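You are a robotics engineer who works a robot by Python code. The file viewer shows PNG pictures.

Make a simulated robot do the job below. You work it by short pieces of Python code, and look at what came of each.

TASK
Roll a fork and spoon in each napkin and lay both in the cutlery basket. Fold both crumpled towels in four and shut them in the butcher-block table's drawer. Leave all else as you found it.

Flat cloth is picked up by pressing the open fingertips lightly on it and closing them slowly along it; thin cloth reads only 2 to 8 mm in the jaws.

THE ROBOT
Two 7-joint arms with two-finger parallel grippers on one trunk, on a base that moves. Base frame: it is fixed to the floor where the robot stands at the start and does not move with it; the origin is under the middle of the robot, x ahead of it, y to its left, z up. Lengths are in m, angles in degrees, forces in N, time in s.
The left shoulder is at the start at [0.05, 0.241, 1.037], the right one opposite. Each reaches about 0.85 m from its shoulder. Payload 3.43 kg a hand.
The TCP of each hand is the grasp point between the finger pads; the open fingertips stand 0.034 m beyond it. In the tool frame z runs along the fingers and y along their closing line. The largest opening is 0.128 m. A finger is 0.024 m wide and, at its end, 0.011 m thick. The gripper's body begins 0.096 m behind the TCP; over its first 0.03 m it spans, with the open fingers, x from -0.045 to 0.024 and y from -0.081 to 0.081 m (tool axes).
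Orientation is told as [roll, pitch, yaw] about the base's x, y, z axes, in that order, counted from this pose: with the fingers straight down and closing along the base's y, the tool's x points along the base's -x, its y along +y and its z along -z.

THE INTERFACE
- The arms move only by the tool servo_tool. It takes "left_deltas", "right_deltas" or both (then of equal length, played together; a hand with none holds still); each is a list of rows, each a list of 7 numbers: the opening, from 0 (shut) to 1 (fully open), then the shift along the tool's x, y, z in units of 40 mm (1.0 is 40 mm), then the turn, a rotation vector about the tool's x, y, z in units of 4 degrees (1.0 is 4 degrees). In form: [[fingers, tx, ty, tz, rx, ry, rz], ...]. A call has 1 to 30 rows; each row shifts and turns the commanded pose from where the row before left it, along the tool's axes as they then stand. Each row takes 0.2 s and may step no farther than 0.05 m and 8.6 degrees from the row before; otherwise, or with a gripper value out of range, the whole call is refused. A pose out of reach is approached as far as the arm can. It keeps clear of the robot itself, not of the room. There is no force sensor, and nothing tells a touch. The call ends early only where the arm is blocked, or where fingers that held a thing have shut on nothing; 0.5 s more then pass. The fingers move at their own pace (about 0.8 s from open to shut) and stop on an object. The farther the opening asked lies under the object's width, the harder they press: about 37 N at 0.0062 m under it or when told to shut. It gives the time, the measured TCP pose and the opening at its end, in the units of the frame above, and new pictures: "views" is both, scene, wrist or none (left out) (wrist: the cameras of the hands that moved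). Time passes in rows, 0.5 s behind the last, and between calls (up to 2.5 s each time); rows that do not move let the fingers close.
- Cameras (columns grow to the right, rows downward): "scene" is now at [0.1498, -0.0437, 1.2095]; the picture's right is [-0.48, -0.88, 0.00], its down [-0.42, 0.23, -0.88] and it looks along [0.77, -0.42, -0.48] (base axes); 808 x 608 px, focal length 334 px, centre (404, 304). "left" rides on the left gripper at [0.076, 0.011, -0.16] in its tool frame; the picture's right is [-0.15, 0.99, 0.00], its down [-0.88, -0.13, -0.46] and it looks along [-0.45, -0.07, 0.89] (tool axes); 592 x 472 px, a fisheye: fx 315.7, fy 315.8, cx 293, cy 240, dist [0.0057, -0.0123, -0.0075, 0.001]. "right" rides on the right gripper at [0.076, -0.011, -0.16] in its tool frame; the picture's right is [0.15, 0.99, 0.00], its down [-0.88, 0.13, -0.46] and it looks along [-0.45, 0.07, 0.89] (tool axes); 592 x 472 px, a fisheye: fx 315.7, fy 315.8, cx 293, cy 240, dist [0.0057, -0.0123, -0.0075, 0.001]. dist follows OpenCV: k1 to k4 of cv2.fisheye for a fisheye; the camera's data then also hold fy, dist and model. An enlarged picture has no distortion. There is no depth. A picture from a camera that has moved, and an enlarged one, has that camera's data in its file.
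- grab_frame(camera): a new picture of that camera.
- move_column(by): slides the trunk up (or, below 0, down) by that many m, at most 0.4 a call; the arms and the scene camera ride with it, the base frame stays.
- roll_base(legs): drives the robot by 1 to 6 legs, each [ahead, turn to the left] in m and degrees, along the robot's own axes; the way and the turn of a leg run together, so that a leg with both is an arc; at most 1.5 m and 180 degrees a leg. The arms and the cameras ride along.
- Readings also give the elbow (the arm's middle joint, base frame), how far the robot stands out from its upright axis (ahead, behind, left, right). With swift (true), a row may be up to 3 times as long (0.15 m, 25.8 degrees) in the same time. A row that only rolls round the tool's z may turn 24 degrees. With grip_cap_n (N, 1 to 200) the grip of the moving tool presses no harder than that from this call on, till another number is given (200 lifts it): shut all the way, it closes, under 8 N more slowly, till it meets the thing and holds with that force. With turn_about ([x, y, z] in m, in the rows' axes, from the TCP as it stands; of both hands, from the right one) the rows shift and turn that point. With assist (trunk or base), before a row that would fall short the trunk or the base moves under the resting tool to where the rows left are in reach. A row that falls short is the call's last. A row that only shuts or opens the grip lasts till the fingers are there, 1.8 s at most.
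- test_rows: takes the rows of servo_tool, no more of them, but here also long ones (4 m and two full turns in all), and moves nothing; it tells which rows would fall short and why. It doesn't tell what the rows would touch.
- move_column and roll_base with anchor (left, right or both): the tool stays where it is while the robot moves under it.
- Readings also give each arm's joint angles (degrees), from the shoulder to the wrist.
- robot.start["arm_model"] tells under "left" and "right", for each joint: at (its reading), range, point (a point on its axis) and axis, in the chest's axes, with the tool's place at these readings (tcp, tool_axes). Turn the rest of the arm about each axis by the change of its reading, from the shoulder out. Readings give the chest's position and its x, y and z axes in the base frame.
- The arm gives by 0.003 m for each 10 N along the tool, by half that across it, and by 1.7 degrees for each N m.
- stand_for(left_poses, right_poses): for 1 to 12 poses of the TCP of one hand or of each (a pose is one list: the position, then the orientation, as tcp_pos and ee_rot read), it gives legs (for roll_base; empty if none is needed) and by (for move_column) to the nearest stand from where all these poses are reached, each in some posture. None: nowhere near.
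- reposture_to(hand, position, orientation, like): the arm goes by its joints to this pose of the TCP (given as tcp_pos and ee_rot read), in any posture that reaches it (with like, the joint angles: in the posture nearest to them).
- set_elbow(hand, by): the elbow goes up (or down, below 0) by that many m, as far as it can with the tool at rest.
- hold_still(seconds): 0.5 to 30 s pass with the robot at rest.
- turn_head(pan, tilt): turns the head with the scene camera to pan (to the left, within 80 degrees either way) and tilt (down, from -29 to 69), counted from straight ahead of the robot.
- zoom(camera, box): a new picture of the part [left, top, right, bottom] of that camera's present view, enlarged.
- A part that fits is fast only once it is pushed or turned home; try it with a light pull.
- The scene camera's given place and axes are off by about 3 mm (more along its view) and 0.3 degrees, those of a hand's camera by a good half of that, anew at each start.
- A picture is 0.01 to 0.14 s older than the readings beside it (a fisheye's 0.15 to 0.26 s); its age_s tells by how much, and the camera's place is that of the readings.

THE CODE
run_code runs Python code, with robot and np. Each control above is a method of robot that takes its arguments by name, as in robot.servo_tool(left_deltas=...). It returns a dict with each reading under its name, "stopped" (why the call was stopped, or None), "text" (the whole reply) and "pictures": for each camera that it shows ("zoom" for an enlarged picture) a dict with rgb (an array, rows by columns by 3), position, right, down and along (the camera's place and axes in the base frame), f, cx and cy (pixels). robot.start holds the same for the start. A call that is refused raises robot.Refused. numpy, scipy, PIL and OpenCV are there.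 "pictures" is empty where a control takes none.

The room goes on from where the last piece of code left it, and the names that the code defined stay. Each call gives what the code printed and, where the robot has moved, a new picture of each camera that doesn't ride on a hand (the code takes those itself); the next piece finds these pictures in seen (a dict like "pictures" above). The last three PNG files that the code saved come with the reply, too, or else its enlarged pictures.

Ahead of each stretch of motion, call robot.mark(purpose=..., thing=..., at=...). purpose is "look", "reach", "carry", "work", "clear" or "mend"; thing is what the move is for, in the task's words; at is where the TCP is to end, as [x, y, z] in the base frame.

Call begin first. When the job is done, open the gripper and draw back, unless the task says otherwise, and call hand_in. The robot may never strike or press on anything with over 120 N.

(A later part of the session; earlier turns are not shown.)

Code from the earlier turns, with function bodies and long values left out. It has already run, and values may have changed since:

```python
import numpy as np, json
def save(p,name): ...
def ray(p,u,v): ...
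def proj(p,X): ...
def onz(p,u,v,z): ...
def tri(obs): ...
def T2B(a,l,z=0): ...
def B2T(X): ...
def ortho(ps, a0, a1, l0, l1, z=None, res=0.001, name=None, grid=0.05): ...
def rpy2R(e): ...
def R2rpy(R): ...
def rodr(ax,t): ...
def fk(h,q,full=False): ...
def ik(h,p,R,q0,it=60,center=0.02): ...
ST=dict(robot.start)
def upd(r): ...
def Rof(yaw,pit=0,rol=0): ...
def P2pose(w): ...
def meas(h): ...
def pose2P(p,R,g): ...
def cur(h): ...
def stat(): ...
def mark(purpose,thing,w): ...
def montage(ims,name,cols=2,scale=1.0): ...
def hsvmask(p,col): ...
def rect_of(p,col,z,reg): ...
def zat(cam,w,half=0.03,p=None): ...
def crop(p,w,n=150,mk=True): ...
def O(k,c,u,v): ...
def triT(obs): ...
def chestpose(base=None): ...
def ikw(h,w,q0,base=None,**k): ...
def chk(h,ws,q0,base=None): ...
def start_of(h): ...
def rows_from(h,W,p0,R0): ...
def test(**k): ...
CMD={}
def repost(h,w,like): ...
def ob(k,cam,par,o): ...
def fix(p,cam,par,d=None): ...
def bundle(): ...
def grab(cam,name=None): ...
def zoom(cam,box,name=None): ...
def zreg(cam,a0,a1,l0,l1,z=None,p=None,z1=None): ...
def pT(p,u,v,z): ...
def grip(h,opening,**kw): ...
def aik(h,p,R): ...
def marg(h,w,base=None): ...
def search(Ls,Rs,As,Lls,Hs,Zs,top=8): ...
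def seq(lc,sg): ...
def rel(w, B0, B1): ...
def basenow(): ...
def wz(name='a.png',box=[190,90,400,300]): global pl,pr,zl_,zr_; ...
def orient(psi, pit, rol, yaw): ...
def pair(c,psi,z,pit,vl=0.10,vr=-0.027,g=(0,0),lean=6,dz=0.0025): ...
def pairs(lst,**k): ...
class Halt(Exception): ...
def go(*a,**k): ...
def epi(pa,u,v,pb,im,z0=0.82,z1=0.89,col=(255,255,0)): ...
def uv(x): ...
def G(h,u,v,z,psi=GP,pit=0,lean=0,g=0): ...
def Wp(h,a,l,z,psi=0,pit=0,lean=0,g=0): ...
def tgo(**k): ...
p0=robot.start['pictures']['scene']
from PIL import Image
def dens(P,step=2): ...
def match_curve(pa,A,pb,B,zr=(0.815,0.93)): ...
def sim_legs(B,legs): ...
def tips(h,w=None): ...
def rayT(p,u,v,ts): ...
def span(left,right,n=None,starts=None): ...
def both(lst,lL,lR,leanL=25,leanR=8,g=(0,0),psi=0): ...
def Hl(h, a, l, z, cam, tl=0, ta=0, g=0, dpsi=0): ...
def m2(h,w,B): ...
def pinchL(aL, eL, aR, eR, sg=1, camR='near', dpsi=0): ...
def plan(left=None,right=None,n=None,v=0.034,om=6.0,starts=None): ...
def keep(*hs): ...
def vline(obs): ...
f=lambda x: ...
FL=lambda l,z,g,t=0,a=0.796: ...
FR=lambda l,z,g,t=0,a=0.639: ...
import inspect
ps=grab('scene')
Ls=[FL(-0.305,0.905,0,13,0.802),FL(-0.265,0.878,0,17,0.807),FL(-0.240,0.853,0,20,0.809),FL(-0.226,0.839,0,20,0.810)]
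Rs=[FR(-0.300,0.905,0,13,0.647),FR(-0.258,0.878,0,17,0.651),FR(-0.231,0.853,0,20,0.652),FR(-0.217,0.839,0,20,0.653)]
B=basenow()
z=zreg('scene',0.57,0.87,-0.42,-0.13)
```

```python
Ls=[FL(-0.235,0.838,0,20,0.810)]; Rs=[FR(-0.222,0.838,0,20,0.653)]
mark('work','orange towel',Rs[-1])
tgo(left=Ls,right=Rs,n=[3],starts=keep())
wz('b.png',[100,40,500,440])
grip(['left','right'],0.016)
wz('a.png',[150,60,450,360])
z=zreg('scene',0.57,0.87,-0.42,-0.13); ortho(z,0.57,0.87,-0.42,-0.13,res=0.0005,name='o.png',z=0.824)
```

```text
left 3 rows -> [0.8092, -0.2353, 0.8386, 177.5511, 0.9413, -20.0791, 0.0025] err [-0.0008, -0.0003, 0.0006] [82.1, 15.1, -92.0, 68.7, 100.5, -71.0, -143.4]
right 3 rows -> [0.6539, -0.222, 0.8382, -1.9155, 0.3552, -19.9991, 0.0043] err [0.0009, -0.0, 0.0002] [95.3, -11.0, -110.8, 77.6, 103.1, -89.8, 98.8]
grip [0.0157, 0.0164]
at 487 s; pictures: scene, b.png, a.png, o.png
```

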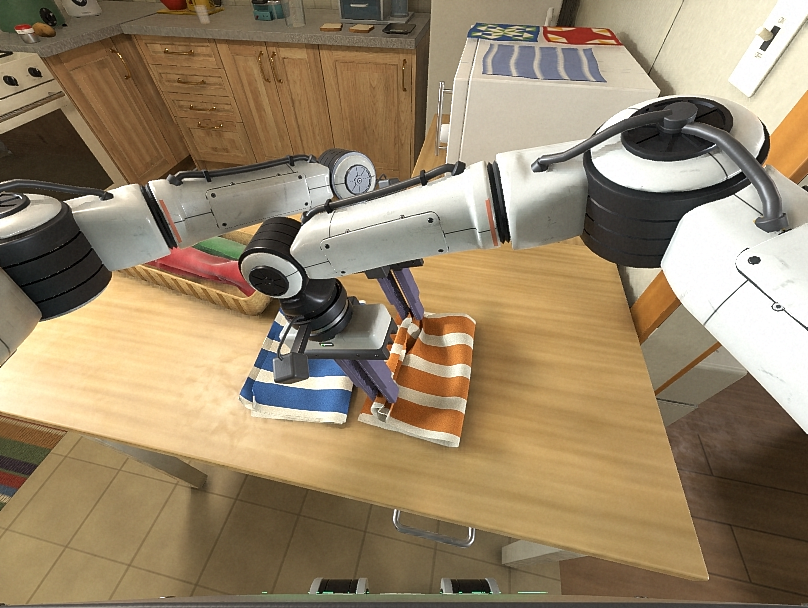

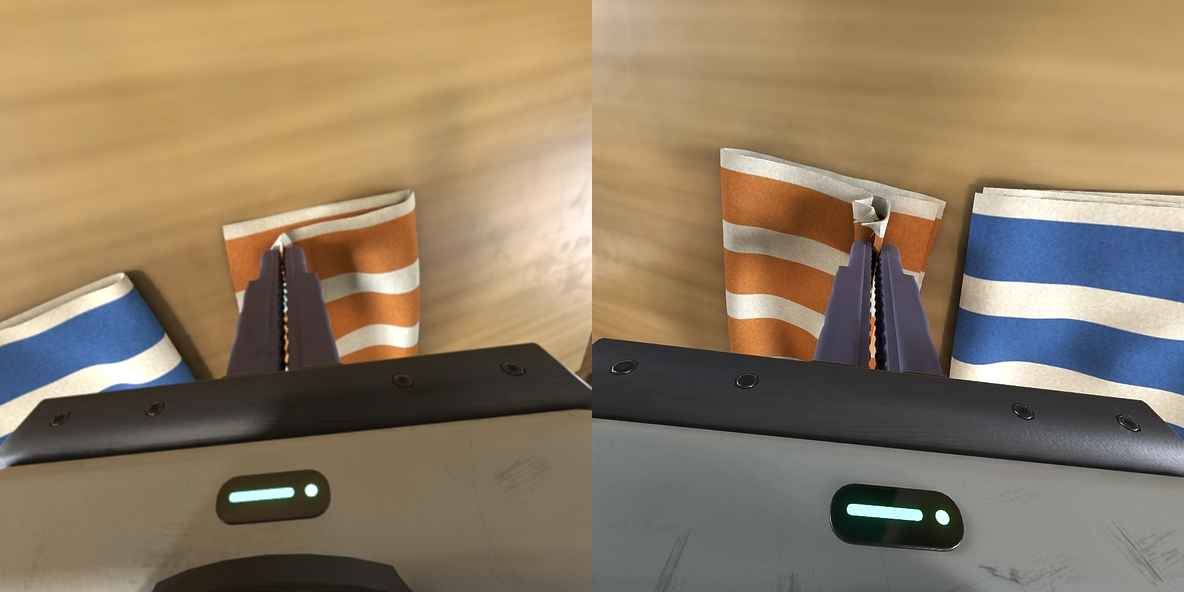

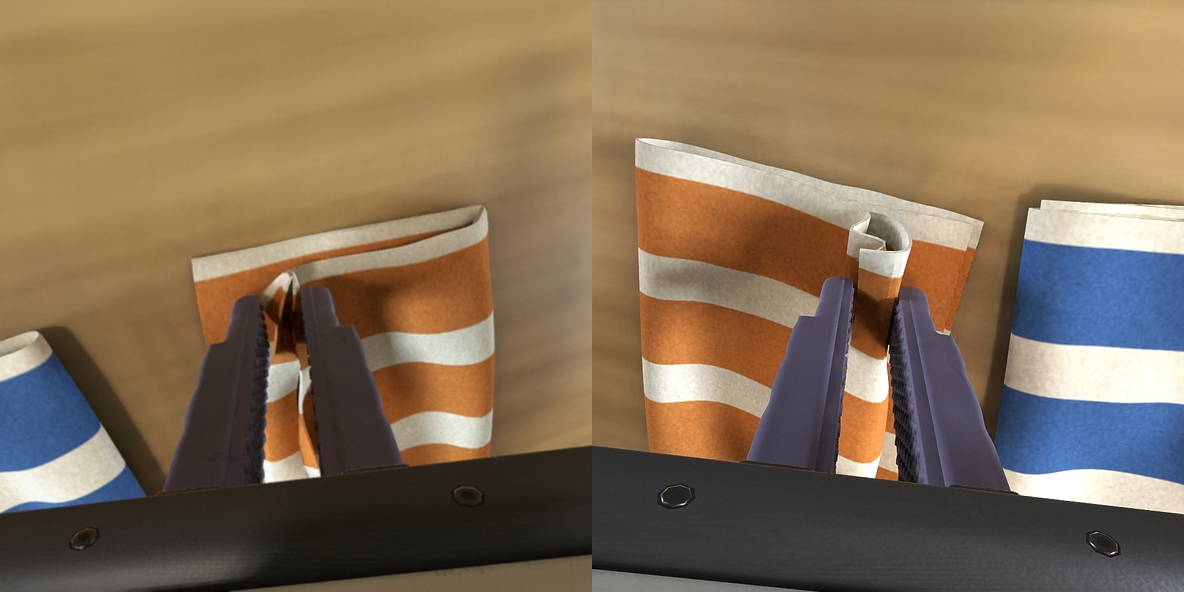

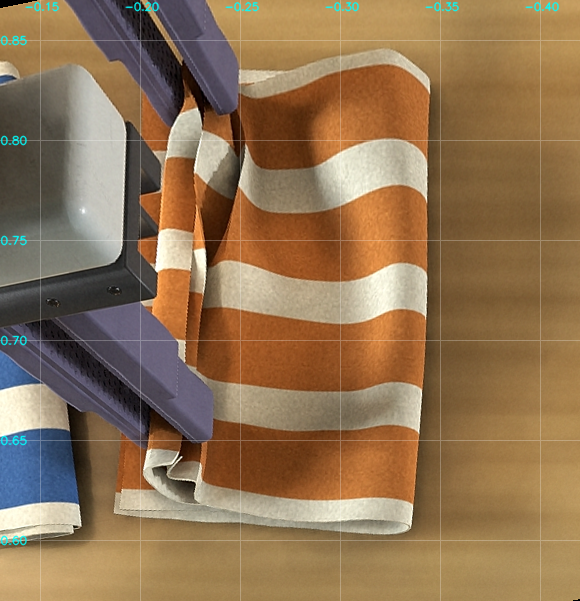

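```python
Ls=[FL(-0.226,0.834,0.016,12,0.810),FL(-0.206,0.833,0.016,4,0.810),FL(-0.196,0.842,0.016,2,0.810),FL(-0.192,0.875,0.016,0,0.810)]
Rs=[FR(-0.213,0.834,0.016,12,0.653),FR(-0.195,0.833,0.016,4,0.653),FR(-0.189,0.842,0.016,2,0.653),FR(-0.187,0.875,0.016,0,0.653)]
mark('clear','orange towel',Rs[-1])
tgo(left=Ls,right=Rs,n=[2,3,2,2],starts=keep())
wz('a.png',[150,60,450,360])
z=zreg('scene',0.57,0.87,-0.42,-0.13); ortho(z,0.57,0.87,-0.42,-0.13,res=0.0005,name='o.png',z=0.824)
```

```text
left 9 rows -> [0.8101, -0.1919, 0.875, 178.3, -0.0911, -0.3028, 0.0164] err [0.0001, 0.0001, 0.0] [93.0, 9.3, -99.7, 69.0, 96.2, -82.2, -134.3]
right 9 rows -> [0.6532, -0.1868, 0.8753, -1.9, 0.1966, 0.1066, 0.0157] err [0.0002, 0.0002, 0.0003] [100.0, 1.5, -104.6, 93.8, 99.5, -75.0, 103.3]
at 490 s; pictures: scene, a.png, o.png
```

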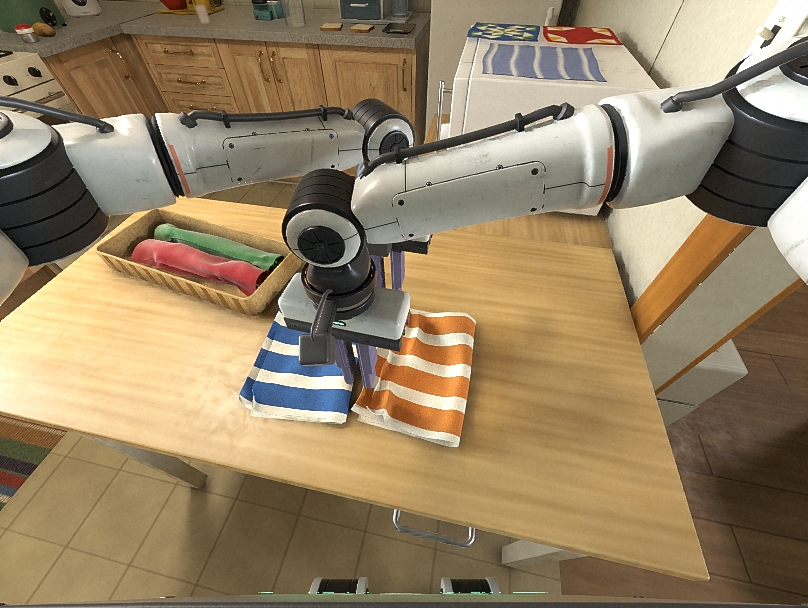

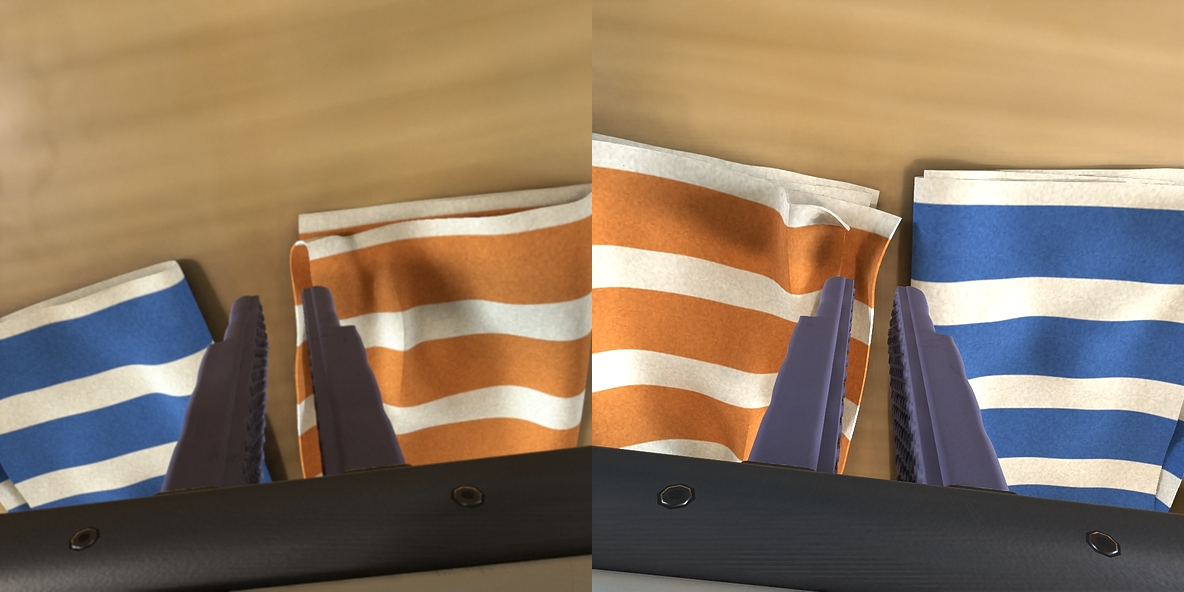

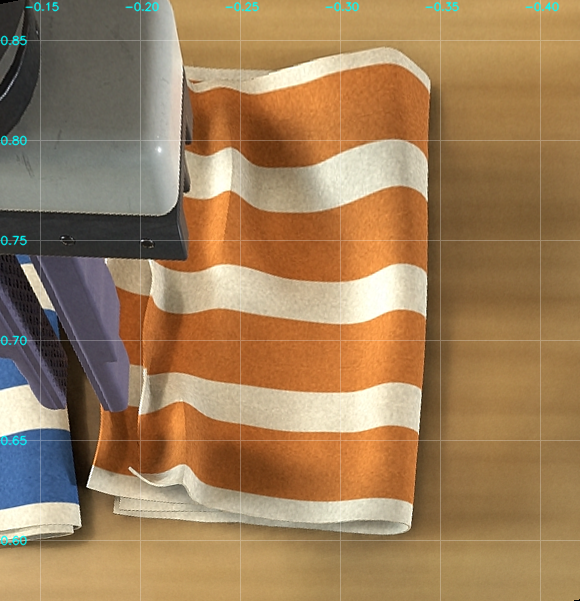

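```python
print({k:v for k,v in ST.items()})
pl=grab('left');pr=grab('right'); montage([pl,pr],'a.png')
ps2=grab('scene'); zh=zoom('scene',[370,470,510,575],'h.png')
save(p0,'p0.png')
```

```text
{'stopped': None, 'text': 'time_s: 0.0\nleft_tcp_pos: [0.4405, -0.0026, 1.024]\nleft_ee_rot: [0.0, 0.0, 0.0]\nleft_grip_width: 0.128\nleft_joint angles: [125.0, 7.5, -97.9, 74.0, 124.2, -96.9, 66.2]\nleft_elbow: [0.305, 0.2621, 1.213]\nright_tcp_pos: [0.3579, -0.3611, 0.9653]\nright_ee_rot: [0.0, -0.1, 0.0]\nright_grip_width: 0.128\nright_joint angles: [-11.6, 117.7, 27.8, 113.3, -59.6, 91.6, -146.6]\nright_elbow: [0.098, -0.511, 1.183]\ntrunk travel left (down, up): [-0.208, 0.193]\nrobot x, y, heading: [0.0008, -0.0007, 0.0]\nstands out: [0.49, 0.28, 0.32, 0.58]\nchest position: [0.0, -0.0, 1.0372]\nchest axes: [[1.0, 0.0, 0.0], [0.0, 1.0, 0.0], [0.0, 0.0, 1.0]]\nhead pan, tilt: [-28.7, 28.8]', 'time_s': 489.5, 'left_tcp_pos': [0.7222, -0.4139, 0.909], 'left_ee_rot': [0.3, 0.1, 161.8], 'left_grip_width': 0.0164, 'left_joint angles': [93.0, 9.3, -99.7, 69.0, 96.2, -82.2, -134.3], 'left_elbow': [0.574, -0.154, 1.182], 'right_tcp_pos': [0.5733, -0.3647, 0.9093], 'right_ee_rot': [0.1, 0.2, -18.4], 'right_grip_width': 0.0157, 'right_joint angles': [100.0, 1.5, -104.6, 93.8, 99.5, -75.0, 103.3], 'right_elbow': [0.528, -0.653, 1.219], 'trunk travel left (down, up)': [-0.34, 0.061], 'robot x, y, heading': [0.1921, -0.3916, -4.9], 'stands out': [0.63, 0.28, 0.34, 0.3], 'chest position': [0.1929, -0.3939, 1.1699], 'chest axes': [[0.9963, -0.0859, -0.0001], [0.0859, 0.9963, 0.0], [0.0001, 0.0, 1.0]], 'head pan, tilt': [-0.1, 49.9], 'pictures': {'scene': {'position': array([ 0.1498, -0.0437,  1.2095]), 'right': array([-0.4799, -0.8773,  0.    ]), 'down': array([-0.4231,  0.2315, -0.876 ]),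 'along': array([ 0.7685, -0.4204, -0.4823]), 'f': 334.2, 'cx': 404.0, 'cy': 304.0, 'age_s': 0.042, 'rgb': array([[[ 37,  34,  26],
        [ 53,  51,  44],
        [ 50,  47,  43],
        ...,
        [ 79,  79,  64],
        [ 80,  80,  67],
        [ 80,  81,  65]],

       [[ 35,  33,  29],
        [ 49,  46,  42],
        [ 49,  48,  43],
        ...,
        [ 78,  77,  63],
        [ 77,  76,  62],
        [ 74,  74,  59]],

       [[ 51,  51,  48],
        [ 39,  37,  34],
        [ 48,  46,  41],
        ...,
        [ 80,  79,  64],
        [ 76,  75,  60],
        [ 73,  72,  58]],

       ...,

       [[162, 137,  93],
        [162, 140,  94],
        [161, 140,  93],
        ...,
        [110,  86,  61],
        [112,  88,  64],
        [111,  86,  64]],

       [[161, 137,  93],
        [160, 137,  94],
        [161, 138,  95],
        ...,
        [112,  87,  62],
        [111,  87,  62],
        [107,  84,  59]],

       [[161, 137,  95],
        [163, 139,  97],
        [162, 139,  97],
        ...,
        [112,  86,  61],
        [113,  87,  62],
        [108,  85,  61]]], shape=(608, 808, 3), dtype=uint8)}, 'right': {'position': array([ 0.282 , -0.3717,  1.1249]), 'right': array([-0.1461,  0.9893, -0.0015]), 'down': array([0.8795, 0.1306, 0.4577]), 'along': array([ 0.4529,  0.0655, -0.8891]), 'f': 315.7, 'cx': 293.0, 'cy': 240.0, 'fy': 315.8, 'dist': array([ 0.0057, -0.0123, -0.0075,  0.001 ]), 'model': 'fisheye', 'age_s': 0.182, 'rgb': array([[[1, 1, 2],
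        [0, 0, 0],
        [0, 0, 0],
        ...,
        [0, 0, 0],
        [0, 0, 0],
        [0, 0, 0]],

       [[0, 1, 0],
        [0, 0, 0],
        [0, 0, 0],
        ...,
        [0, 0, 0],
        [0, 0, 0],
        [0, 0, 0]],

       [[0, 0, 0],
        [0, 0, 0],
        [0, 0, 0],
        ...,
        [0, 0, 0],
        [0, 0, 0],
        [0, 0, 0]],

       ...,

       [[0, 0, 0],
        [1, 0, 1],
        [0, 0, 0],
        ...,
        [0, 1, 0],
        [0, 0, 0],
        [0, 0, 0]],

       [[0, 0, 0],
        [0, 0, 1],
        [0, 0, 0],
        ...,
        [1, 1, 0],
        [0, 0, 0],
        [0, 0, 0]],

       [[0, 0, 0],
        [1, 1, 1],
        [0, 0, 0],
        ...,
        [2, 1, 1],
        [0, 0, 1],
        [0, 0, 1]]], shape=(472, 592, 3), dtype=uint8)}, 'left': {'position': array([0.3659, 0.0095, 1.1832]), 'right': array([ 1.455e-01,  9.893e-01, -2.000e-04]), 'down': array([ 0.8802, -0.1293,  0.4566]), 'along': array([ 0.4518, -0.0667, -0.8897]), 'f': 315.7, 'cx': 293.0, 'cy': 240.0, 'fy': 315.8, 'dist': array([ 0.0057, -0.0123, -0.0075,  0.001 ]), 'model': 'fisheye', 'age_s': 0.169, 'rgb': array([[[1, 0, 0],
        [1, 0, 1],
        [1, 0, 0],
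        ...,
        [0, 0, 1],
        [1, 0, 1],
        [2, 1, 1]],

       [[0, 0, 0],
        [0, 0, 2],
        [0, 0, 0],
        ...,
        [0, 0, 0],
        [0, 0, 0],
        [1, 1, 0]],

       [[0, 0, 0],
        [0, 1, 1],
        [0, 0, 0],
        ...,
        [0, 0, 0],
        [0, 0, 0],
        [1, 1, 1]],

       ...,

       [[0, 0, 1],
        [0, 0, 0],
        [0, 0, 0],
        ...,
        [0, 0, 1],
        [0, 0, 0],
        [0, 1, 1]],

       [[0, 0, 0],
        [0, 0, 0],
        [0, 0, 0],
        ...,
        [1, 1, 1],
        [0, 0, 0],
        [0, 0, 0]],

       [[0, 0, 0],
        [1, 1, 2],
        [1, 1, 2],
        ...,
        [0, 0, 0],
        [1, 0, 1],
        [1, 0, 1]]], shape=(472, 592, 3), dtype=uint8)}}, 'arm_model': {'left': {'at': [125.05, 7.47, -97.93, 73.96, 124.18, -96.89, 66.17], 'range': [[-66.0, 170.0], [-23.0, 147.0], [-147.0, 147.0], [2.0, 144.0], [-164.0, 164.0], [-115.0, 115.0], [-172.0, 172.0]], 'point': [[0.05, 0.1767, 0.0], [0.05, 0.2411, 0.0], [0.1255, 0.2532, 0.053], [0.3053, 0.2618, 0.1757], [0.3585, 0.1826, 0.1984], [0.4404, -0.0027, 0.2228], [0.4404, -0.0026, 0.1678]], 'axis': [[0.0, -1.0, 0.0], [-0.5742, 0.0, 0.8187], [-0.8117, -0.1299, -0.5694], [0.5541, 0.1369, -0.8212], [-0.4017, 0.9079, -0.1197], [-0.9145, -0.4047, -0.0002], [-0.0001, -0.0002, 1.0]], 'slides': [False, False, False, False, False, False, False], 'tcp': [0.4405, -0.0026, -0.0132], 'tool_axes': [[-1.0, -0.0007, -0.0001], [-0.0007, 1.0, 0.0002], [0.0001, 0.0002, -1.0]]}, 'right': {'at': [-11.61, 117.67, 27.81, 113.34, -59.56, 91.56, -146.62], 'range': [[-66.0, 170.0], [-23.0, 147.0], [-147.0, 147.0], [2.0, 144.0], [-164.0, 164.0], [-115.0, 115.0], [-172.0, 172.0]], 'point': [[0.05, -0.1768, 0.0], [0.05, -0.2412, 0.0], [0.0587, -0.3235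, 0.0423], [0.098, -0.5114, 0.1456], [0.1873, -0.4731, 0.1584], [0.3577, -0.361, 0.1641], [0.3577, -0.361, 0.1091]], 'axis': [[0.0, -1.0, 0.0], [-0.9795, 0.0, 0.2012], [0.0935, -0.8856, 0.4549], [-0.2993, 0.4108, 0.8612], [0.8348, 0.5498, 0.0279], [-0.55, 0.8352, -0.0012], [0.0012, -0.0007, -1.0]], 'slides': [False, False, False, False, False, False, False], 'tcp': [0.3579, -0.3611, -0.0719], 'tool_axes': [[-1.0, 0.0003, -0.0012], [0.0003, 1.0, -0.0007], [0.0012, -0.0007, -1.0]]}}, "right joints allow a turn about the tool's z of": [70.0, -270.0], "left joints allow a turn about the tool's z of": [30.0, -310.0], 'stopped in row 6 (right hand)': 'the held thing left the tool; the commanded pose is now the measured one', 'right hand out of reach, approached as far as the arm can': 'row 6 (row 6: joint 4 at its end (1 is at the shoulder); short by 0.011 m and 3.0 degrees)'}
at 490 s; pictures: a.png, h.png, p0.png
```

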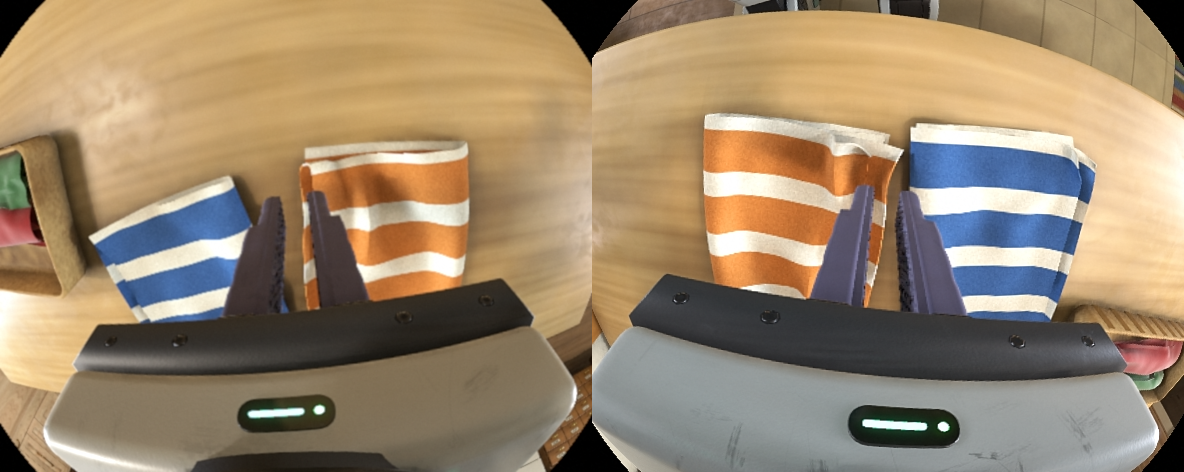

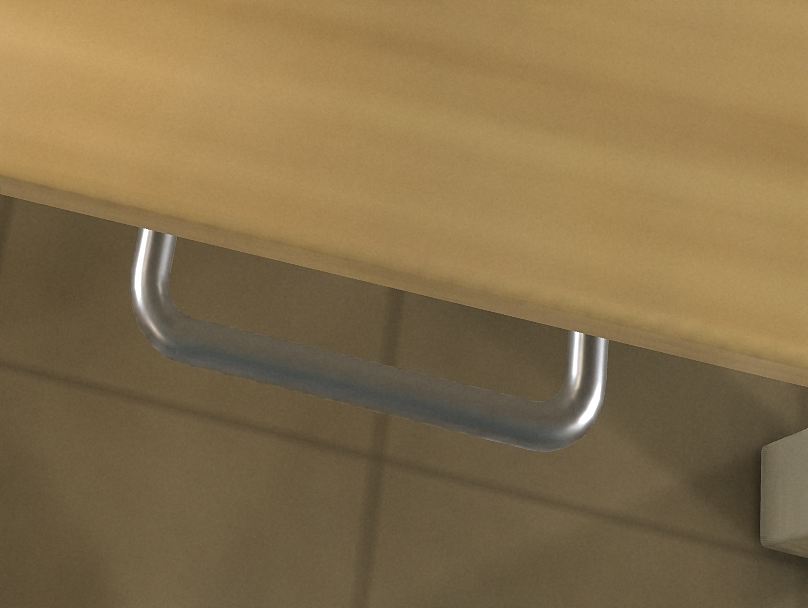

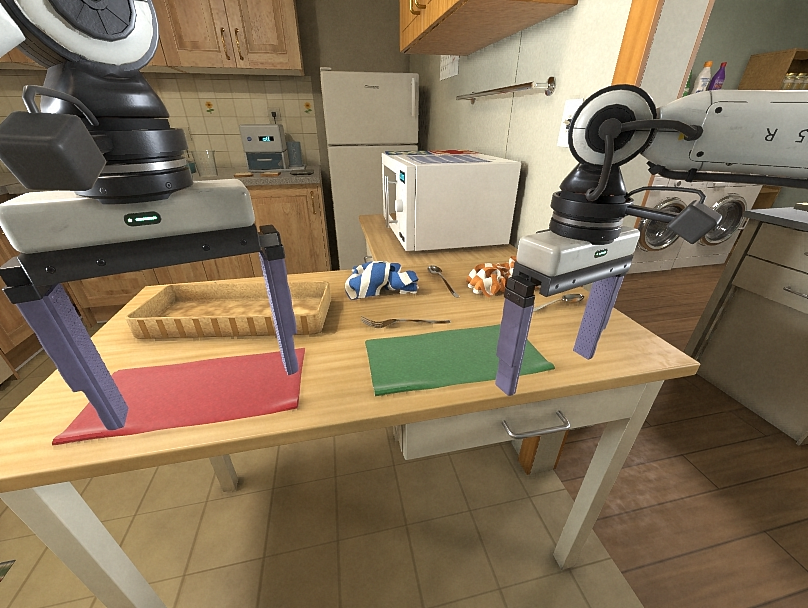

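```python
def crop(p,box,s,name):
    im=Image.fromarray(p['rgb']).crop(box).resize(((box[2]-box[0])*s,(box[3]-box[1])*s),Image.BICUBIC); im.save(name)
crop(p0,(380,370,680,490),4,'c.png')
crop(ps,(300,490,420,570),6,'d.png')
print(B2T(p0['position']),B2T(ps2['position']),B2T(ps['position']))
```

```text
[1.56042667e-01 6.45076223e-04 1.20950000e+00] [ 0.4442764  -0.29162033  1.3063327 ] [ 0.44111442 -0.3629438   1.30683671]
at 490 s; pictures: c.png, d.png
```

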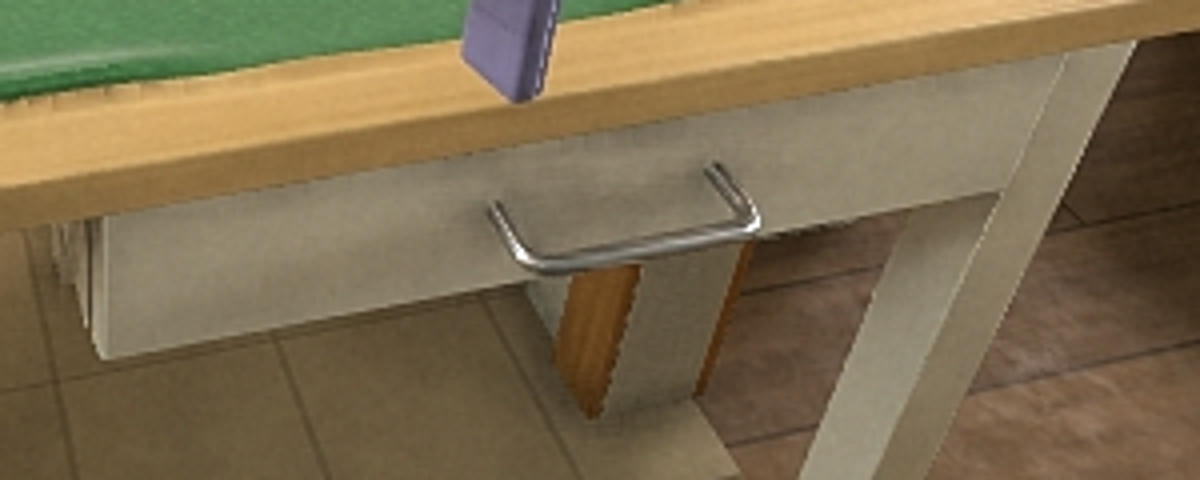

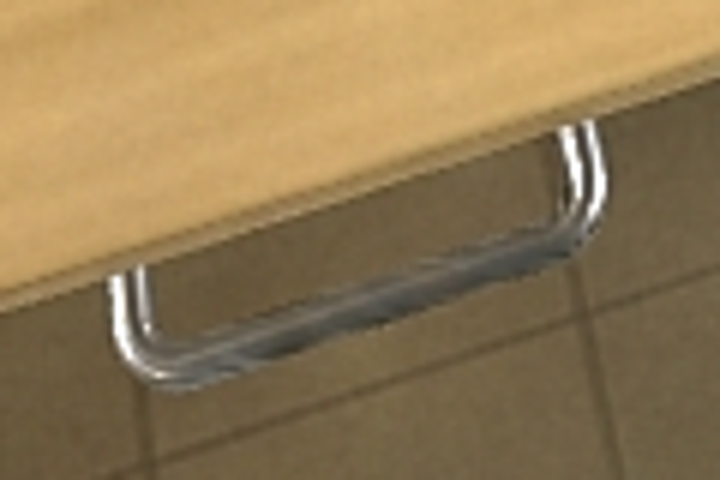

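```python
c=lambda u,v:(380+u/4-0.4,370+v/4-0.4)
# virtual corners of the bar's centre line
Lc=triT([(p0,*c(534,270)),(zh,140,335)]); Rc=triT([(p0,*c(760,223)),(zh,582,436)])
print(Lc,Rc)
zh_=(Lc[0][2]+Rc[0][2])/2
print('roots',pT(p0,*c(493,205),zh_),pT(p0,*c(711,166),zh_))
print('from ps',pT(ps,300+135/6,490+380/6,zh_),pT(ps,300+592/6,490+228/6,zh_))
print('dia',np.linalg.norm(pT(zh,370,362,zh_)-pT(zh,360,408,zh_)))
def ona(p,u,v,a):
    o=B2T(p['position']); q=pT(p,u,v,0.5); t=(a-o[0])/(q[0]-o[0]); return (o+t*(q-o)).round(4)
af=(pT(p0,*c(493,205),zh_)[0]+pT(p0,*c(711,166),zh_)[0])/2
print(af,'front corners',ona(p0,*c(106,358),af),ona(p0,*c(104,217),af),ona(p0,*c(1000,190),af),ona(p0,*c(1062,58),af))
print('table edge',ona(p0,*c(400,111),0.52),ona(p0,*c(400,163),0.52))
```

```text
([0.504, -0.2656, 0.7295], [0.0021, 0.0021]) ([0.5049, -0.3755, 0.7311], [0.0026, 0.0026])
roots [ 0.5383 -0.2657  0.7303] [ 0.5381 -0.3766  0.7303]
from ps [ 0.5075 -0.2636  0.7303] [ 0.5069 -0.3729  0.7303]
dia 0.009861541461657929
0.5382 front corners [ 0.5382 -0.0857  0.6755] [ 0.5382 -0.0845  0.7659] [ 0.5382 -0.558   0.6725] [ 0.5382 -0.559   0.7619]
table edge [ 0.52   -0.2024  0.8186] [ 0.52   -0.2058  0.7888]
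at 490 s; pictures: none, as the robot has not moved
```

```python
z1=zoom('scene',[290,540,520,608],'a.png'); z2=zoom('right',[120,0,380,60],'b.png')
print(z1['rgb'].shape,z2['rgb'].shape)
```

```text
(608, 808, 3) (592, 592, 3)
at 490 s; pictures: a.png, b.png
```

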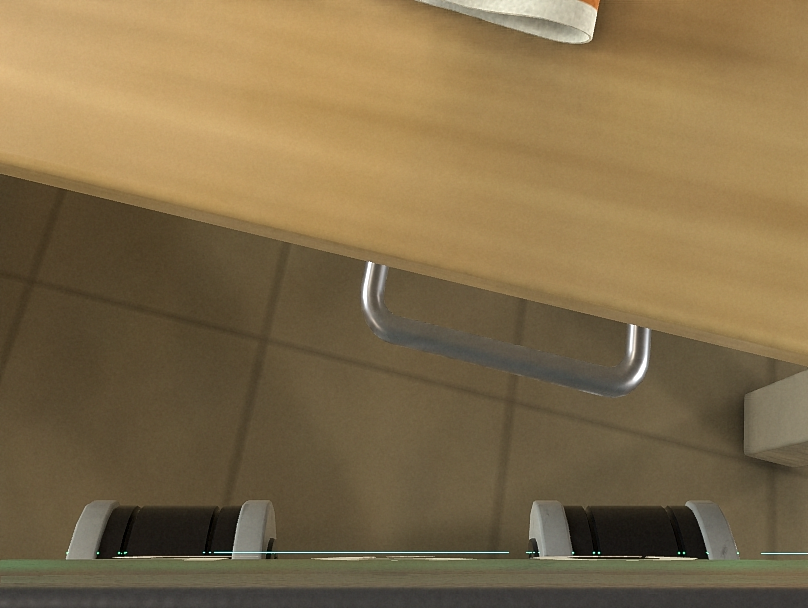

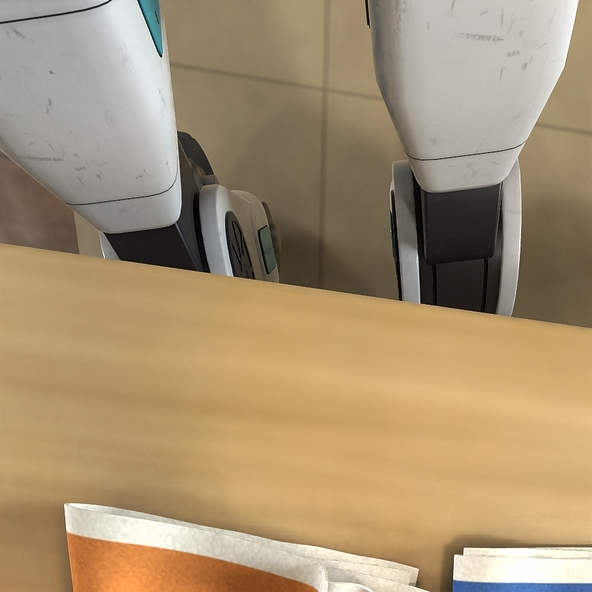

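```python
B=basenow(); hd=np.radians(B[2]); Rb=np.array([[np.cos(hd),np.sin(hd),0],[-np.sin(hd),np.cos(hd),0],[0,0,1]])
def rayR(p,u,v):
    o=Rb@(B2T(p['position'])-np.array([B[0],B[1],0])); q=Rb@(B2T(onz(p,u,v,0.3))-np.array([B[0],B[1],0])); d=q-o; return o,d/np.linalg.norm(d)
def sym(p,uvL,uvR):
    o1,d1=rayR(p,*uvL); o2,d2=rayR(p,*uvR); M=np.array([1,-1,1]); o2=o2*M; d2=d2*M
    t=np.linalg.lstsq(np.c_[d1,-d2],o2-o1,rcond=None)[0]; return (o1+t[0]*d1).round(3),(o2+t[1]*d2).round(3)
print('seam',sym(z2,(470,155),(127,201)))
print('end',sym(z2,(462,190),(140,232)))
o,d=rayR(z1,180,505); print('knee front ray',[(o+d*(zz-o[2])/d[2]).round(3) for zz in (0.3,0.4,0.5)])
z3=zoom('right',[150,0,350,200],'b.png')
```

```text
seam (array([0.082, 0.136, 0.511]), array([0.083, 0.136, 0.511]))
end (array([0.105, 0.128, 0.522]), array([0.106, 0.128, 0.522]))
knee front ray [array([0.166, 0.148, 0.3  ]), array([0.165, 0.134, 0.4  ]), array([0.163, 0.119, 0.5  ])]
at 490 s; pictures: b.png
```

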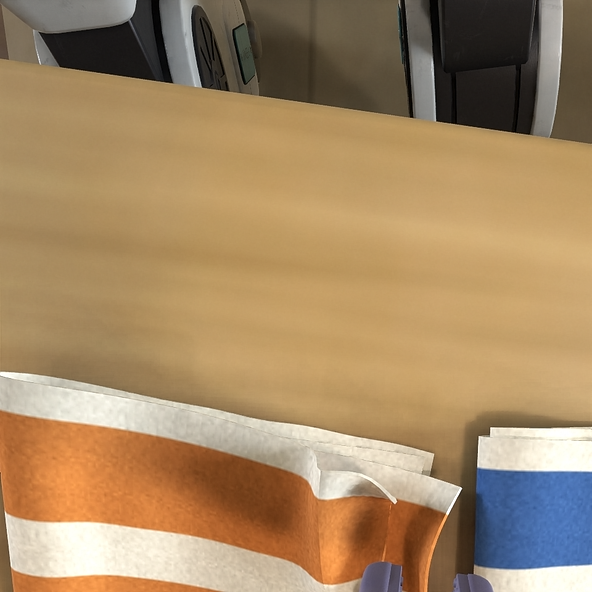

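```python
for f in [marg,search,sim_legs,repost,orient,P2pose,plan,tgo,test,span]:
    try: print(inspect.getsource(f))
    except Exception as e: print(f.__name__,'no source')
print('rug',pT(ps2,68,432,0),pT(ps2,0,412,0),pT(ps2,2,510,0),'leg',pT(ps2,200,487,0),pT(ps2,503,545,0),pT(ps2,503,567,0))
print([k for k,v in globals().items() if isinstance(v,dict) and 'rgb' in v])
```

```text
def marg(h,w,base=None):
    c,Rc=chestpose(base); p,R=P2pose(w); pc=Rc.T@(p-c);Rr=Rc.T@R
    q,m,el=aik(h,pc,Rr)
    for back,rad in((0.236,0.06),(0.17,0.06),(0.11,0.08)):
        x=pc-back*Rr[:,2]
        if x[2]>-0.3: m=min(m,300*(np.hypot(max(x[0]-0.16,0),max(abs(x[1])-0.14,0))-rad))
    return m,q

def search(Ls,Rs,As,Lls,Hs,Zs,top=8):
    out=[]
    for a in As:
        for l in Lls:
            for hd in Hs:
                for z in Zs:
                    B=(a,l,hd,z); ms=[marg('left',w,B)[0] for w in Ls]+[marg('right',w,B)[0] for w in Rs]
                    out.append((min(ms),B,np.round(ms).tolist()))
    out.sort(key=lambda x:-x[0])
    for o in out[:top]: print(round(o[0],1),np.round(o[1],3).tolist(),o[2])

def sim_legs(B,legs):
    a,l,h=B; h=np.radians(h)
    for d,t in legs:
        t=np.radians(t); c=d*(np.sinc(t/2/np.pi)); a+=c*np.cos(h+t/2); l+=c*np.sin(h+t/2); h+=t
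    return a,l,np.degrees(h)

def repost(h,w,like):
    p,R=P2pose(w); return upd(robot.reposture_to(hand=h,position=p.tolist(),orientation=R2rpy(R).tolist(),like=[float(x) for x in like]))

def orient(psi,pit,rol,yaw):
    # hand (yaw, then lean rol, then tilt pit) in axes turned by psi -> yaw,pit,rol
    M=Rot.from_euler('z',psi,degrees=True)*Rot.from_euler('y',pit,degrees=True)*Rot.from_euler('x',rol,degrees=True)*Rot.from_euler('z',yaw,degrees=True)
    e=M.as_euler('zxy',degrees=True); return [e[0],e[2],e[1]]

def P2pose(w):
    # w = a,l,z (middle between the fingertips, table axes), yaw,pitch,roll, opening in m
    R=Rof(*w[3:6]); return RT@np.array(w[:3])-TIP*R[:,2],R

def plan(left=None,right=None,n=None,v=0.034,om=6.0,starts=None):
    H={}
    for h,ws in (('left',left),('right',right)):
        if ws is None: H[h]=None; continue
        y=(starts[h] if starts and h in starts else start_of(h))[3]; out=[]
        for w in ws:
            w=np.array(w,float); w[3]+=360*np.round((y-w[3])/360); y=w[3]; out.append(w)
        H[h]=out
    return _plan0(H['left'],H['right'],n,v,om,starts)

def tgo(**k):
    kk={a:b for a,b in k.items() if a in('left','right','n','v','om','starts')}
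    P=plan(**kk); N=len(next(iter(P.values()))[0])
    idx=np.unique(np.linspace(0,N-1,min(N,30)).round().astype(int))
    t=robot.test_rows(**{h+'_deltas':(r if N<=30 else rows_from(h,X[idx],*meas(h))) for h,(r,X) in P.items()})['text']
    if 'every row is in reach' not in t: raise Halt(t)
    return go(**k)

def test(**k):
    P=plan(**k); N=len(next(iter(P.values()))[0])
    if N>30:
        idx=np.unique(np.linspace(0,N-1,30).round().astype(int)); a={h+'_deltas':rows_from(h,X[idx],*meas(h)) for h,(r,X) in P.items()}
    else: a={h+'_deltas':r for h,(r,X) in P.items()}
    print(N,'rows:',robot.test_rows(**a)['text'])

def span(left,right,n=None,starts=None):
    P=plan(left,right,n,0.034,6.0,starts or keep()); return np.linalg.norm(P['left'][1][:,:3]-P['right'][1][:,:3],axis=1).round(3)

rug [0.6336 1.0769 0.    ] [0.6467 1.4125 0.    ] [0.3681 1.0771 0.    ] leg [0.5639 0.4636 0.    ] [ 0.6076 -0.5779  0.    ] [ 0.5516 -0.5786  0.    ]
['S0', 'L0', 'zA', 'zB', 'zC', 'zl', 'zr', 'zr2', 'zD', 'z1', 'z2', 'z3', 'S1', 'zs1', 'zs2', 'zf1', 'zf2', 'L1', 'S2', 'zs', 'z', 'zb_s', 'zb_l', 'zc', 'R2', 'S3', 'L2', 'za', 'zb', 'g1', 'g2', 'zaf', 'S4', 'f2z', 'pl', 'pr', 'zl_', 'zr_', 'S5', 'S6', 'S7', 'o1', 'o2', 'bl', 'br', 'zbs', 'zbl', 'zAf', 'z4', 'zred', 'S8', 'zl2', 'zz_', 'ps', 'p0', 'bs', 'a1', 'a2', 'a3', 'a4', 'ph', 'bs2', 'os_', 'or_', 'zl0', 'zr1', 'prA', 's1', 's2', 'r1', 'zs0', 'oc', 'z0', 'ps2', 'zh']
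at 490 s; pictures: none, as the robot has not moved
```

```python
import time
def HP(a,pit=-30,g=0.03,l=-0.321,z=0.730,lean=0,past=0.022):
    # bar at (a,l,z), fingertips 'past' beyond it
    w=Wp('right',a,l,z,0,pit,lean,g); p,R=P2pose(w); d=B2T(R[:,2]); w[:3]=list(np.array([a,l,z])+past*d); return w
PK_L=[Hl('left',0.785,-0.33,0.82,'far',0,0,0.05),Hl('left',0.785,-0.135,0.82,'far',0,0,0.05)]
PK_R=[Hl('right',0.635,-0.325,0.82,'near',0,0,0.05),Hl('right',0.635,-0.15,0.82,'near',0,0,0.05)]
LY_L=[Hl('left',0.46,-0.49,0.70,'far',20,0,0.02),Hl('left',0.46,-0.15,0.86,'far',0,0,0.0),Hl('left',0.46,-0.29,0.70,'far',10,0,0.0)]
LY_R=[Hl('right',0.31,-0.49,0.70,'near',20,0,0.02),Hl('right',0.31,-0.15,0.86,'near',0,0,0.0),Hl('right',0.31,-0.29,0.70,'near',10,0,0.0)]
PU=[HP(0.505),HP(0.35),HP(0.20)]
def clear(B):
    h=np.radians(B[2]); pts=[(x,y) for x in(-0.15,0.14) for y in(-0.21,0.21)]
    P=np.array([(B[0]+x*np.cos(h)-y*np.sin(h),B[1]+x*np.sin(h)+y*np.cos(h)) for x,y in pts])
    return 0.52-P[:,0].max(), P[:,1].min()+0.085
t=time.time()
for B in [(0.25,0.16,-60,1.10),(0.26,0.14,-75,1.10),(0.28,0.10,-90,1.10),(0.25,0.17,-45,1.1)]:
    print(B,np.round(clear(B),3),'pickL',[m2('left',w,B) for w in PK_L],'pickR',[m2('right',w,B) for w in PK_R],'layL',[m2('left',w,B) for w in LY_L],'layR',[m2('right',w,B) for w in LY_R],'pull',[m2('right',w,B) for w in PU])
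print(time.time()-t)
```

```text
(0.25, 0.16, -60, 1.1) [0.018 0.019] pickL [-99, 35] pickR [-99, -10] layL [-99, 36, 30] layR [45, 12, 30] pull [44, 35, 27]
(0.26, 0.14, -75, 1.1) [0.021 0.035] pickL [33, 33] pickR [-99, -99] layL [28, 17, 44] layR [40, 16, 38] pull [31, 45, 35]
(0.28, 0.1, -90, 1.1) [0.03  0.045] pickL [30, 20] pickR [-99, -99] layL [47, -99, 21] layR [24, 3, 31] pull [16, 42, 39]
(0.25, 0.17, -45, 1.1) [0.023 0.008] pickL [-99, 36] pickR [24, 23] layL [-99, 23, 3] layR [46, 0, 18] pull [43, 25, 21]
0.033483266830444336
at 490 s; pictures: none, as the robot has not moved
```

```python
def sets(taR=15,taL=0):
    PL=[Hl('left',0.785,-0.338,0.82,'far',-3,taL,0.05),Hl('left',0.78,-0.138,0.82,'far',-3,0,0.05),Hl('left',0.78,-0.30,0.98,'far',0,taL,0.0)]
    PR=[Hl('right',0.65,-0.332,0.82,'near',-3,taR,0.05),Hl('right',0.645,-0.156,0.82,'near',-3,taR,0.05),Hl('right',0.645,-0.30,0.98,'near',0,taR,0.0)]
    LL=[Hl('left',0.455,-0.48,0.70,'far',25,0,0.04),Hl('left',0.455,-0.14,0.86,'far',0,0,0.0),Hl('left',0.455,-0.29,0.70,'far',10,0,0.0)]
    LR=[Hl('right',0.32,-0.48,0.70,'near',25,10,0.04),Hl('right',0.32,-0.14,0.86,'near',0,10,0.0),Hl('right',0.32,-0.29,0.70,'near',10,10,0.0)]
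    return PL,PR,LL,LR
def reach(h,w,B):
    c,Rc=chestpose(B); p,R=P2pose(w); return np.linalg.norm(Rc.T@(p-0.236*R[:,2]-c)-np.array([0.05,0.241 if h=='left' else -0.241,0]))
for taR in (10,15,20):
    PL,PR,LL,LR=sets(taR); out=[]
    for a in np.arange(0.20,0.30,0.02):
        for l in np.arange(0.08,0.22,0.02):
            for hd in range(-85,-45,5):
                for zc in (1.06,1.12,1.17):
                    B=(a,l,hd,zc); cl=clear(B)
                    if min(cl)<0.015: continue
                    ms=[marg('left',w,B)[0] for w in PL+LL]+[marg('right',w,B)[0] for w in PR+LR+PU]
                    out.append((min(ms),B,np.round(ms).astype(int).tolist(),np.round(cl,3)))
    out.sort(key=lambda x:-x[0]); print(taR)
    for o in out[:5]: print(round(o[0]),np.round(o[1],3).tolist(),o[2],o[3],round(reach('left',PL[0],o[1]),3),round(reach('right',PR[0],o[1]),3))
```

```text
10
-55 [0.24, 0.16, -65.0, 1.06] [-35, 29, -16, 13, 30, 38, -55, -11, -53, 49, 12, 28, 43, 38, 27] [0.031 0.029] 0.646 0.666
-55 [0.26, 0.12, -75.0, 1.06] [28, 35, 19, 38, 13, 36, -55, -25, -53, 49, 6, 28, 33, 37, 27] [0.021 0.015] 0.561 0.666
-55 [0.24, 0.16, -65.0, 1.12] [-35, 33, 0, 3, 28, 37, -55, -11, -39, 44, 10, 33, 41, 43, 33] [0.031 0.029] 0.646 0.666
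-55 [0.26, 0.12, -75.0, 1.12] [33, 31, 23, 36, 11, 41, -55, -25, -39, 43, 6, 33, 31, 41, 32] [0.021 0.015] 0.562 0.667
-56 [0.24, 0.16, -60.0, 1.06] [-56, 30, -36, -3, 34, 31, -34, 2, -34, 49, 8, 24, 50, 33, 24] [0.028 0.019] 0.667 0.646
15
-35 [0.24, 0.16, -65.0, 1.06] [-35, 29, -16, 13, 30, 38, -35, -1, -32, 49, 12, 28, 43, 38, 27] [0.031 0.029] 0.646 0.646
-35 [0.26, 0.12, -75.0, 1.06] [28, 35, 19, 38, 13, 36, -35, -16, -33, 49, 6, 28, 33, 37, 27] [0.021 0.015] 0.561 0.647
-36 [0.24, 0.16, -65.0, 1.12] [-35, 33, 0, 3, 28, 37, -36, -1, -18, 44, 10, 33, 41, 43, 33] [0.031 0.029] 0.646 0.647
-36 [0.26, 0.12, -75.0, 1.12] [33, 31, 23, 36, 11, 41, -36, -16, -18, 43, 6, 33, 31, 41, 32] [0.021 0.015] 0.562 0.647
-41 [0.24, 0.16, -65.0, 1.17] [-39, 37, 19, -14, 29, 34, -41, -2, -10, 40, 11, 39, 37, 38, 39] [0.031 0.029] 0.65 0.652
20
-16 [0.26, 0.12, -75.0, 1.06] [28, 35, 19, 38, 13, 36, -16, -9, -12, 49, 6, 28, 33, 37, 27] [0.021 0.015] 0.561 0.627
-22 [0.26, 0.12, -75.0, 1.12] [33, 31, 23, 36, 11, 41, -18, -9, -22, 43, 6, 33, 31, 41, 32] [0.021 0.015] 0.562 0.629
-24 [0.26, 0.12, -75.0, 1.17] [36, 35, 26, 32, 11, 38, -24, -9, -16, 38, 6, 38, 28, 37, 39] [0.021 0.015] 0.566 0.635
-24 [0.28, 0.1, -85.0, 1.06] [27, 24, 21, 50, 1, 23, -24, -20, -19, 41, 0, 31, 24, 41, 31] [0.019 0.027] 0.498 0.636
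-25 [0.24, 0.14, -70.0, 1.06] [11, 26, 19, 29, 21, 43, -25, -5, -21, 50, 13, 30, 36, 39, 27] [0.035 0.022] 0.608 0.636
at 490 s; pictures: none, as the robot has not moved
```

```python
def NP(lc,a,z,pit=-3,g=0.06,hs=0.05,lean=8):
    return Wp('left',a,lc+hs,z,0,pit,lean,g),Wp('right',a,lc-hs,z,0,pit,lean,g)
def ev(ws,B): return [m2('left',w[0],B) for w in ws],[m2('right',w[1],B) for w in ws]
OR=[NP(-0.267,0.625,0.82),NP(-0.33,0.50,1.04,0,0),NP(-0.385,0.50,0.92,0,0),NP(-0.385,0.39,0.80,0,0),NP(-0.385,0.29,0.70,0,0.03)]
BL=[NP(-0.09,0.625,0.82),NP(-0.15,0.50,1.04,0,0),NP(-0.205,0.50,0.92,0,0),NP(-0.205,0.39,0.80,0,0),NP(-0.205,0.29,0.70,0,0.03)]
for a0 in (0.0,0.03,0.06):
  for l0 in (-0.20,-0.25,-0.30):
    for nm,ws in (('or',OR),('bl',BL)):
        out=[]
        for hd in range(-30,35,5):
            for zc in (1.05,1.10,1.17):
                B=(a0,l0,hd,zc); e=ev(ws,B); out.append((min(e[0]+e[1]),hd,zc,e))
        out.sort(key=lambda x:-x[0]); print(a0,l0,nm,out[0])
```

```text
0.0 -0.2 or (21, -5, 1.17, ([26, 29, 21, 25, 23], [26, 32, 38, 33, 22]))
0.0 -0.2 bl (15, 5, 1.17, ([30, 34, 37, 40, 23], [15, 35, 41, 30, 18]))
0.0 -0.25 or (18, 0, 1.17, ([24, 30, 22, 28, 21], [30, 33, 38, 28, 18]))
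0.0 -0.25 bl (12, 10, 1.05, ([16, 20, 32, 38, 19], [16, 24, 34, 27, 12]))
0.0 -0.3 or (20, 0, 1.17, ([33, 35, 32, 37, 21], [21, 35, 38, 29, 20]))
0.0 -0.3 bl (-99, -30, 1.05, ([41, 18, 29, 0, -99], [-99, -99, -99, -6, 1]))
0.03 -0.2 or (16, -10, 1.17, ([41, 37, 30, 31, 16], [24, 34, 37, 31, 21]))
0.03 -0.2 bl (12, 0, 1.17, ([43, 34, 41, 29, 12], [12, 36, 40, 28, 12]))
0.03 -0.25 or (13, -10, 1.17, ([44, 37, 39, 38, 13], [15, 35, 40, 31, 21]))
0.03 -0.25 bl (11, 5, 1.17, ([43, 33, 40, 30, 15], [11, 35, 41, 29, 11]))
0.03 -0.3 or (12, -5, 1.17, ([44, 37, 40, 35, 12], [18, 35, 41, 27, 16]))
0.03 -0.3 bl (10, 15, 1.17, ([18, 32, 39, 37, 23], [22, 37, 42, 27, 10]))
0.06 -0.2 or (9, -20, 1.17, ([46, 36, 43, 33, 9], [9, 34, 39, 34, 23]))
0.06 -0.2 bl (3, 0, 1.17, ([44, 36, 40, 24, 3], [20, 38, 41, 23, 3]))
0.06 -0.25 or (4, -15, 1.17, ([46, 37, 42, 29, 4], [13, 36, 39, 29, 17]))
0.06 -0.25 bl (3, 0, 1.17, ([44, 33, 40, 19, 3], [5, 32, 42, 27, 3]))
0.06 -0.3 or (3, -5, 1.17, ([44, 38, 42, 27, 3], [25, 36, 41, 21, 7]))
0.06 -0.3 bl (2, 10, 1.17, ([43, 33, 40, 25, 11], [16, 35, 42, 27, 2]))
at 490 s; pictures: none, as the robot has not moved
```

```python
for B in [(0.015,-0.21,0,1.17),(0.015,-0.19,0,1.17),(0.015,-0.21,-3,1.17)]:
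    print(B,ev(OR,B),ev(BL,B))
    for lean in (0,15,25):
        print(lean,[m2('right',HP(a,p,l=-0.33,lean=lean),B) for a,p in ((0.505,-35),(0.45,-30),(0.40,-25),(0.35,-15),(0.30,-8),(0.25,0),(0.20,8),(0.17,12))])
B=(0.015,-0.21,0,1.17)
for a,p in ((0.505,-35),(0.35,-15),(0.2,8)): print(marg('right',HP(a,p,l=-0.33),B))
from scipy.optimize import fsolve,least_squares
B0=basenow()[:3]
for t1 in (-45,-50,-55):
    f=lambda x:np.array(sim_legs(B0,[[x[0],t1],[x[1],-B0[2]-t1]])[:2])-[0.015,-0.21]
    x=fsolve(f,[-0.1,-0.2]); print(t1,x,sim_legs(B0,[[x[0],t1]]))
```

```text
(0.015, -0.21, 0, 1.17) ([20, 25, 16, 21, 17], [40, 32, 38, 24, 16]) ([43, 34, 40, 31, 16], [-99, 34, 41, 32, 16])
0 [35, 27, 18, 15, 9, 4, -3, -8]
15 [36, 28, 21, 18, 13, 6, -1, -6]
25 [35, 30, 23, 19, 15, 10, 4, 1]
(0.015, -0.19, 0, 1.17) ([16, 21, 12, 17, 17], [42, 32, 37, 25, 16]) ([44, 34, 42, 33, 16], [7, 36, 40, 30, 17])
0 [33, 27, 18, 15, 9, 5, -3, -8]
15 [35, 27, 21, 17, 13, 9, 2, -1]
25 [36, 30, 23, 19, 15, 12, 9, 7]
(0.015, -0.21, -3, 1.17) ([27, 29, 21, 25, 18], [34, 33, 37, 27, 18]) ([45, 33, 41, 29, 15], [-99, 30, 41, 35, 18])
0 [34, 29, 20, 17, 11, 6, -1, -6]
15 [34, 30, 23, 20, 14, 7, 0, -5]
25 [36, 33, 26, 21, 17, 11, 4, 0]
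(np.float64(34.577746245234124), array([  69.84387118,   31.07395611, -112.42225375,  105.95724662,
         23.49098275,  -66.87314511,   10.86951358]))
(np.float64(15.243863044372466), array([  80.25135678,   29.58750838, -124.89839049,  123.97867934,
         42.36566945,  -68.40906012,   21.11838033]))
(np.float64(-2.90114868758041), array([  84.95890706,   22.84718472, -134.19089015,  131.95842604,
         60.06174938,  -57.39969767,   26.94978258]))
-45 [ 0.27563471 -0.57775952] (np.float64(0.5605887427467333), np.float64(-0.37368446719887444), np.float64(-33.4))
-50 [ 0.14230235 -0.44875606] (np.float64(0.4309074209453233), np.float64(-0.35483428767450576), np.float64(-38.400000000000006))
-55 [ 0.00706035 -0.31790239] (np.float64(0.3033624771226029), np.float64(-0.32475336685215234), np.float64(-43.4))
at 490 s; pictures: none, as the robot has not moved
```

```python
B0=basenow()
def RW(h,x,y,z,pit=0,lean=0,g=0.03,psi=0,B=None):
    B=B or basenow(); t=np.radians(B[2]); return Wp(h,B[0]+x*np.cos(t)-y*np.sin(t),B[1]+x*np.sin(t)+y*np.cos(t),z,B[2]+psi,pit,lean,g)
Ls=[Wp('left',0.785,-0.135,0.915,-48,0,4,0.03),RW('left',0.44,0.11,0.93,0,6,0.055)]
Rs=[Wp('right',0.675,-0.285,0.905,-48,0,6,0.02),RW('right',0.43,-0.13,0.90,-8,12,0.024)]
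print(span(Ls,Rs,[6,8]))
test(left=Ls,right=Rs,n=[6,8],starts=keep())
f=lambda x:np.array(sim_legs(B0[:3],[[-0.07,x[0]],[x[1],0],[-0.07,-B0[2]-x[0]]])[:2])-[0.015,-0.20]
x=fsolve(f,[-40,-0.17]); legs=[[-0.07,round(x[0],1)],[round(x[1],3),0],[-0.07,round(-B0[2]-x[0],1)]]; print(legs,[np.round(sim_legs(B0[:3],legs[:i]),3) for i in(1,2,3)])
```

```text
[0.155 0.153 0.154 0.16  0.169 0.179 0.186 0.19  0.194 0.198 0.204 0.211
 0.219 0.227 0.234 0.239 0.242]
17 rows: every row is in reach
[[-0.07, np.float64(-43.4)], [np.float64(-0.174), 0], [-0.07, np.float64(31.8)]] [array([  0.23 ,  -0.311, -31.8  ]), array([  0.082,  -0.219, -31.8  ]), array([ 0.015, -0.2  ,  0.   ])]
at 490 s; pictures: scene
```

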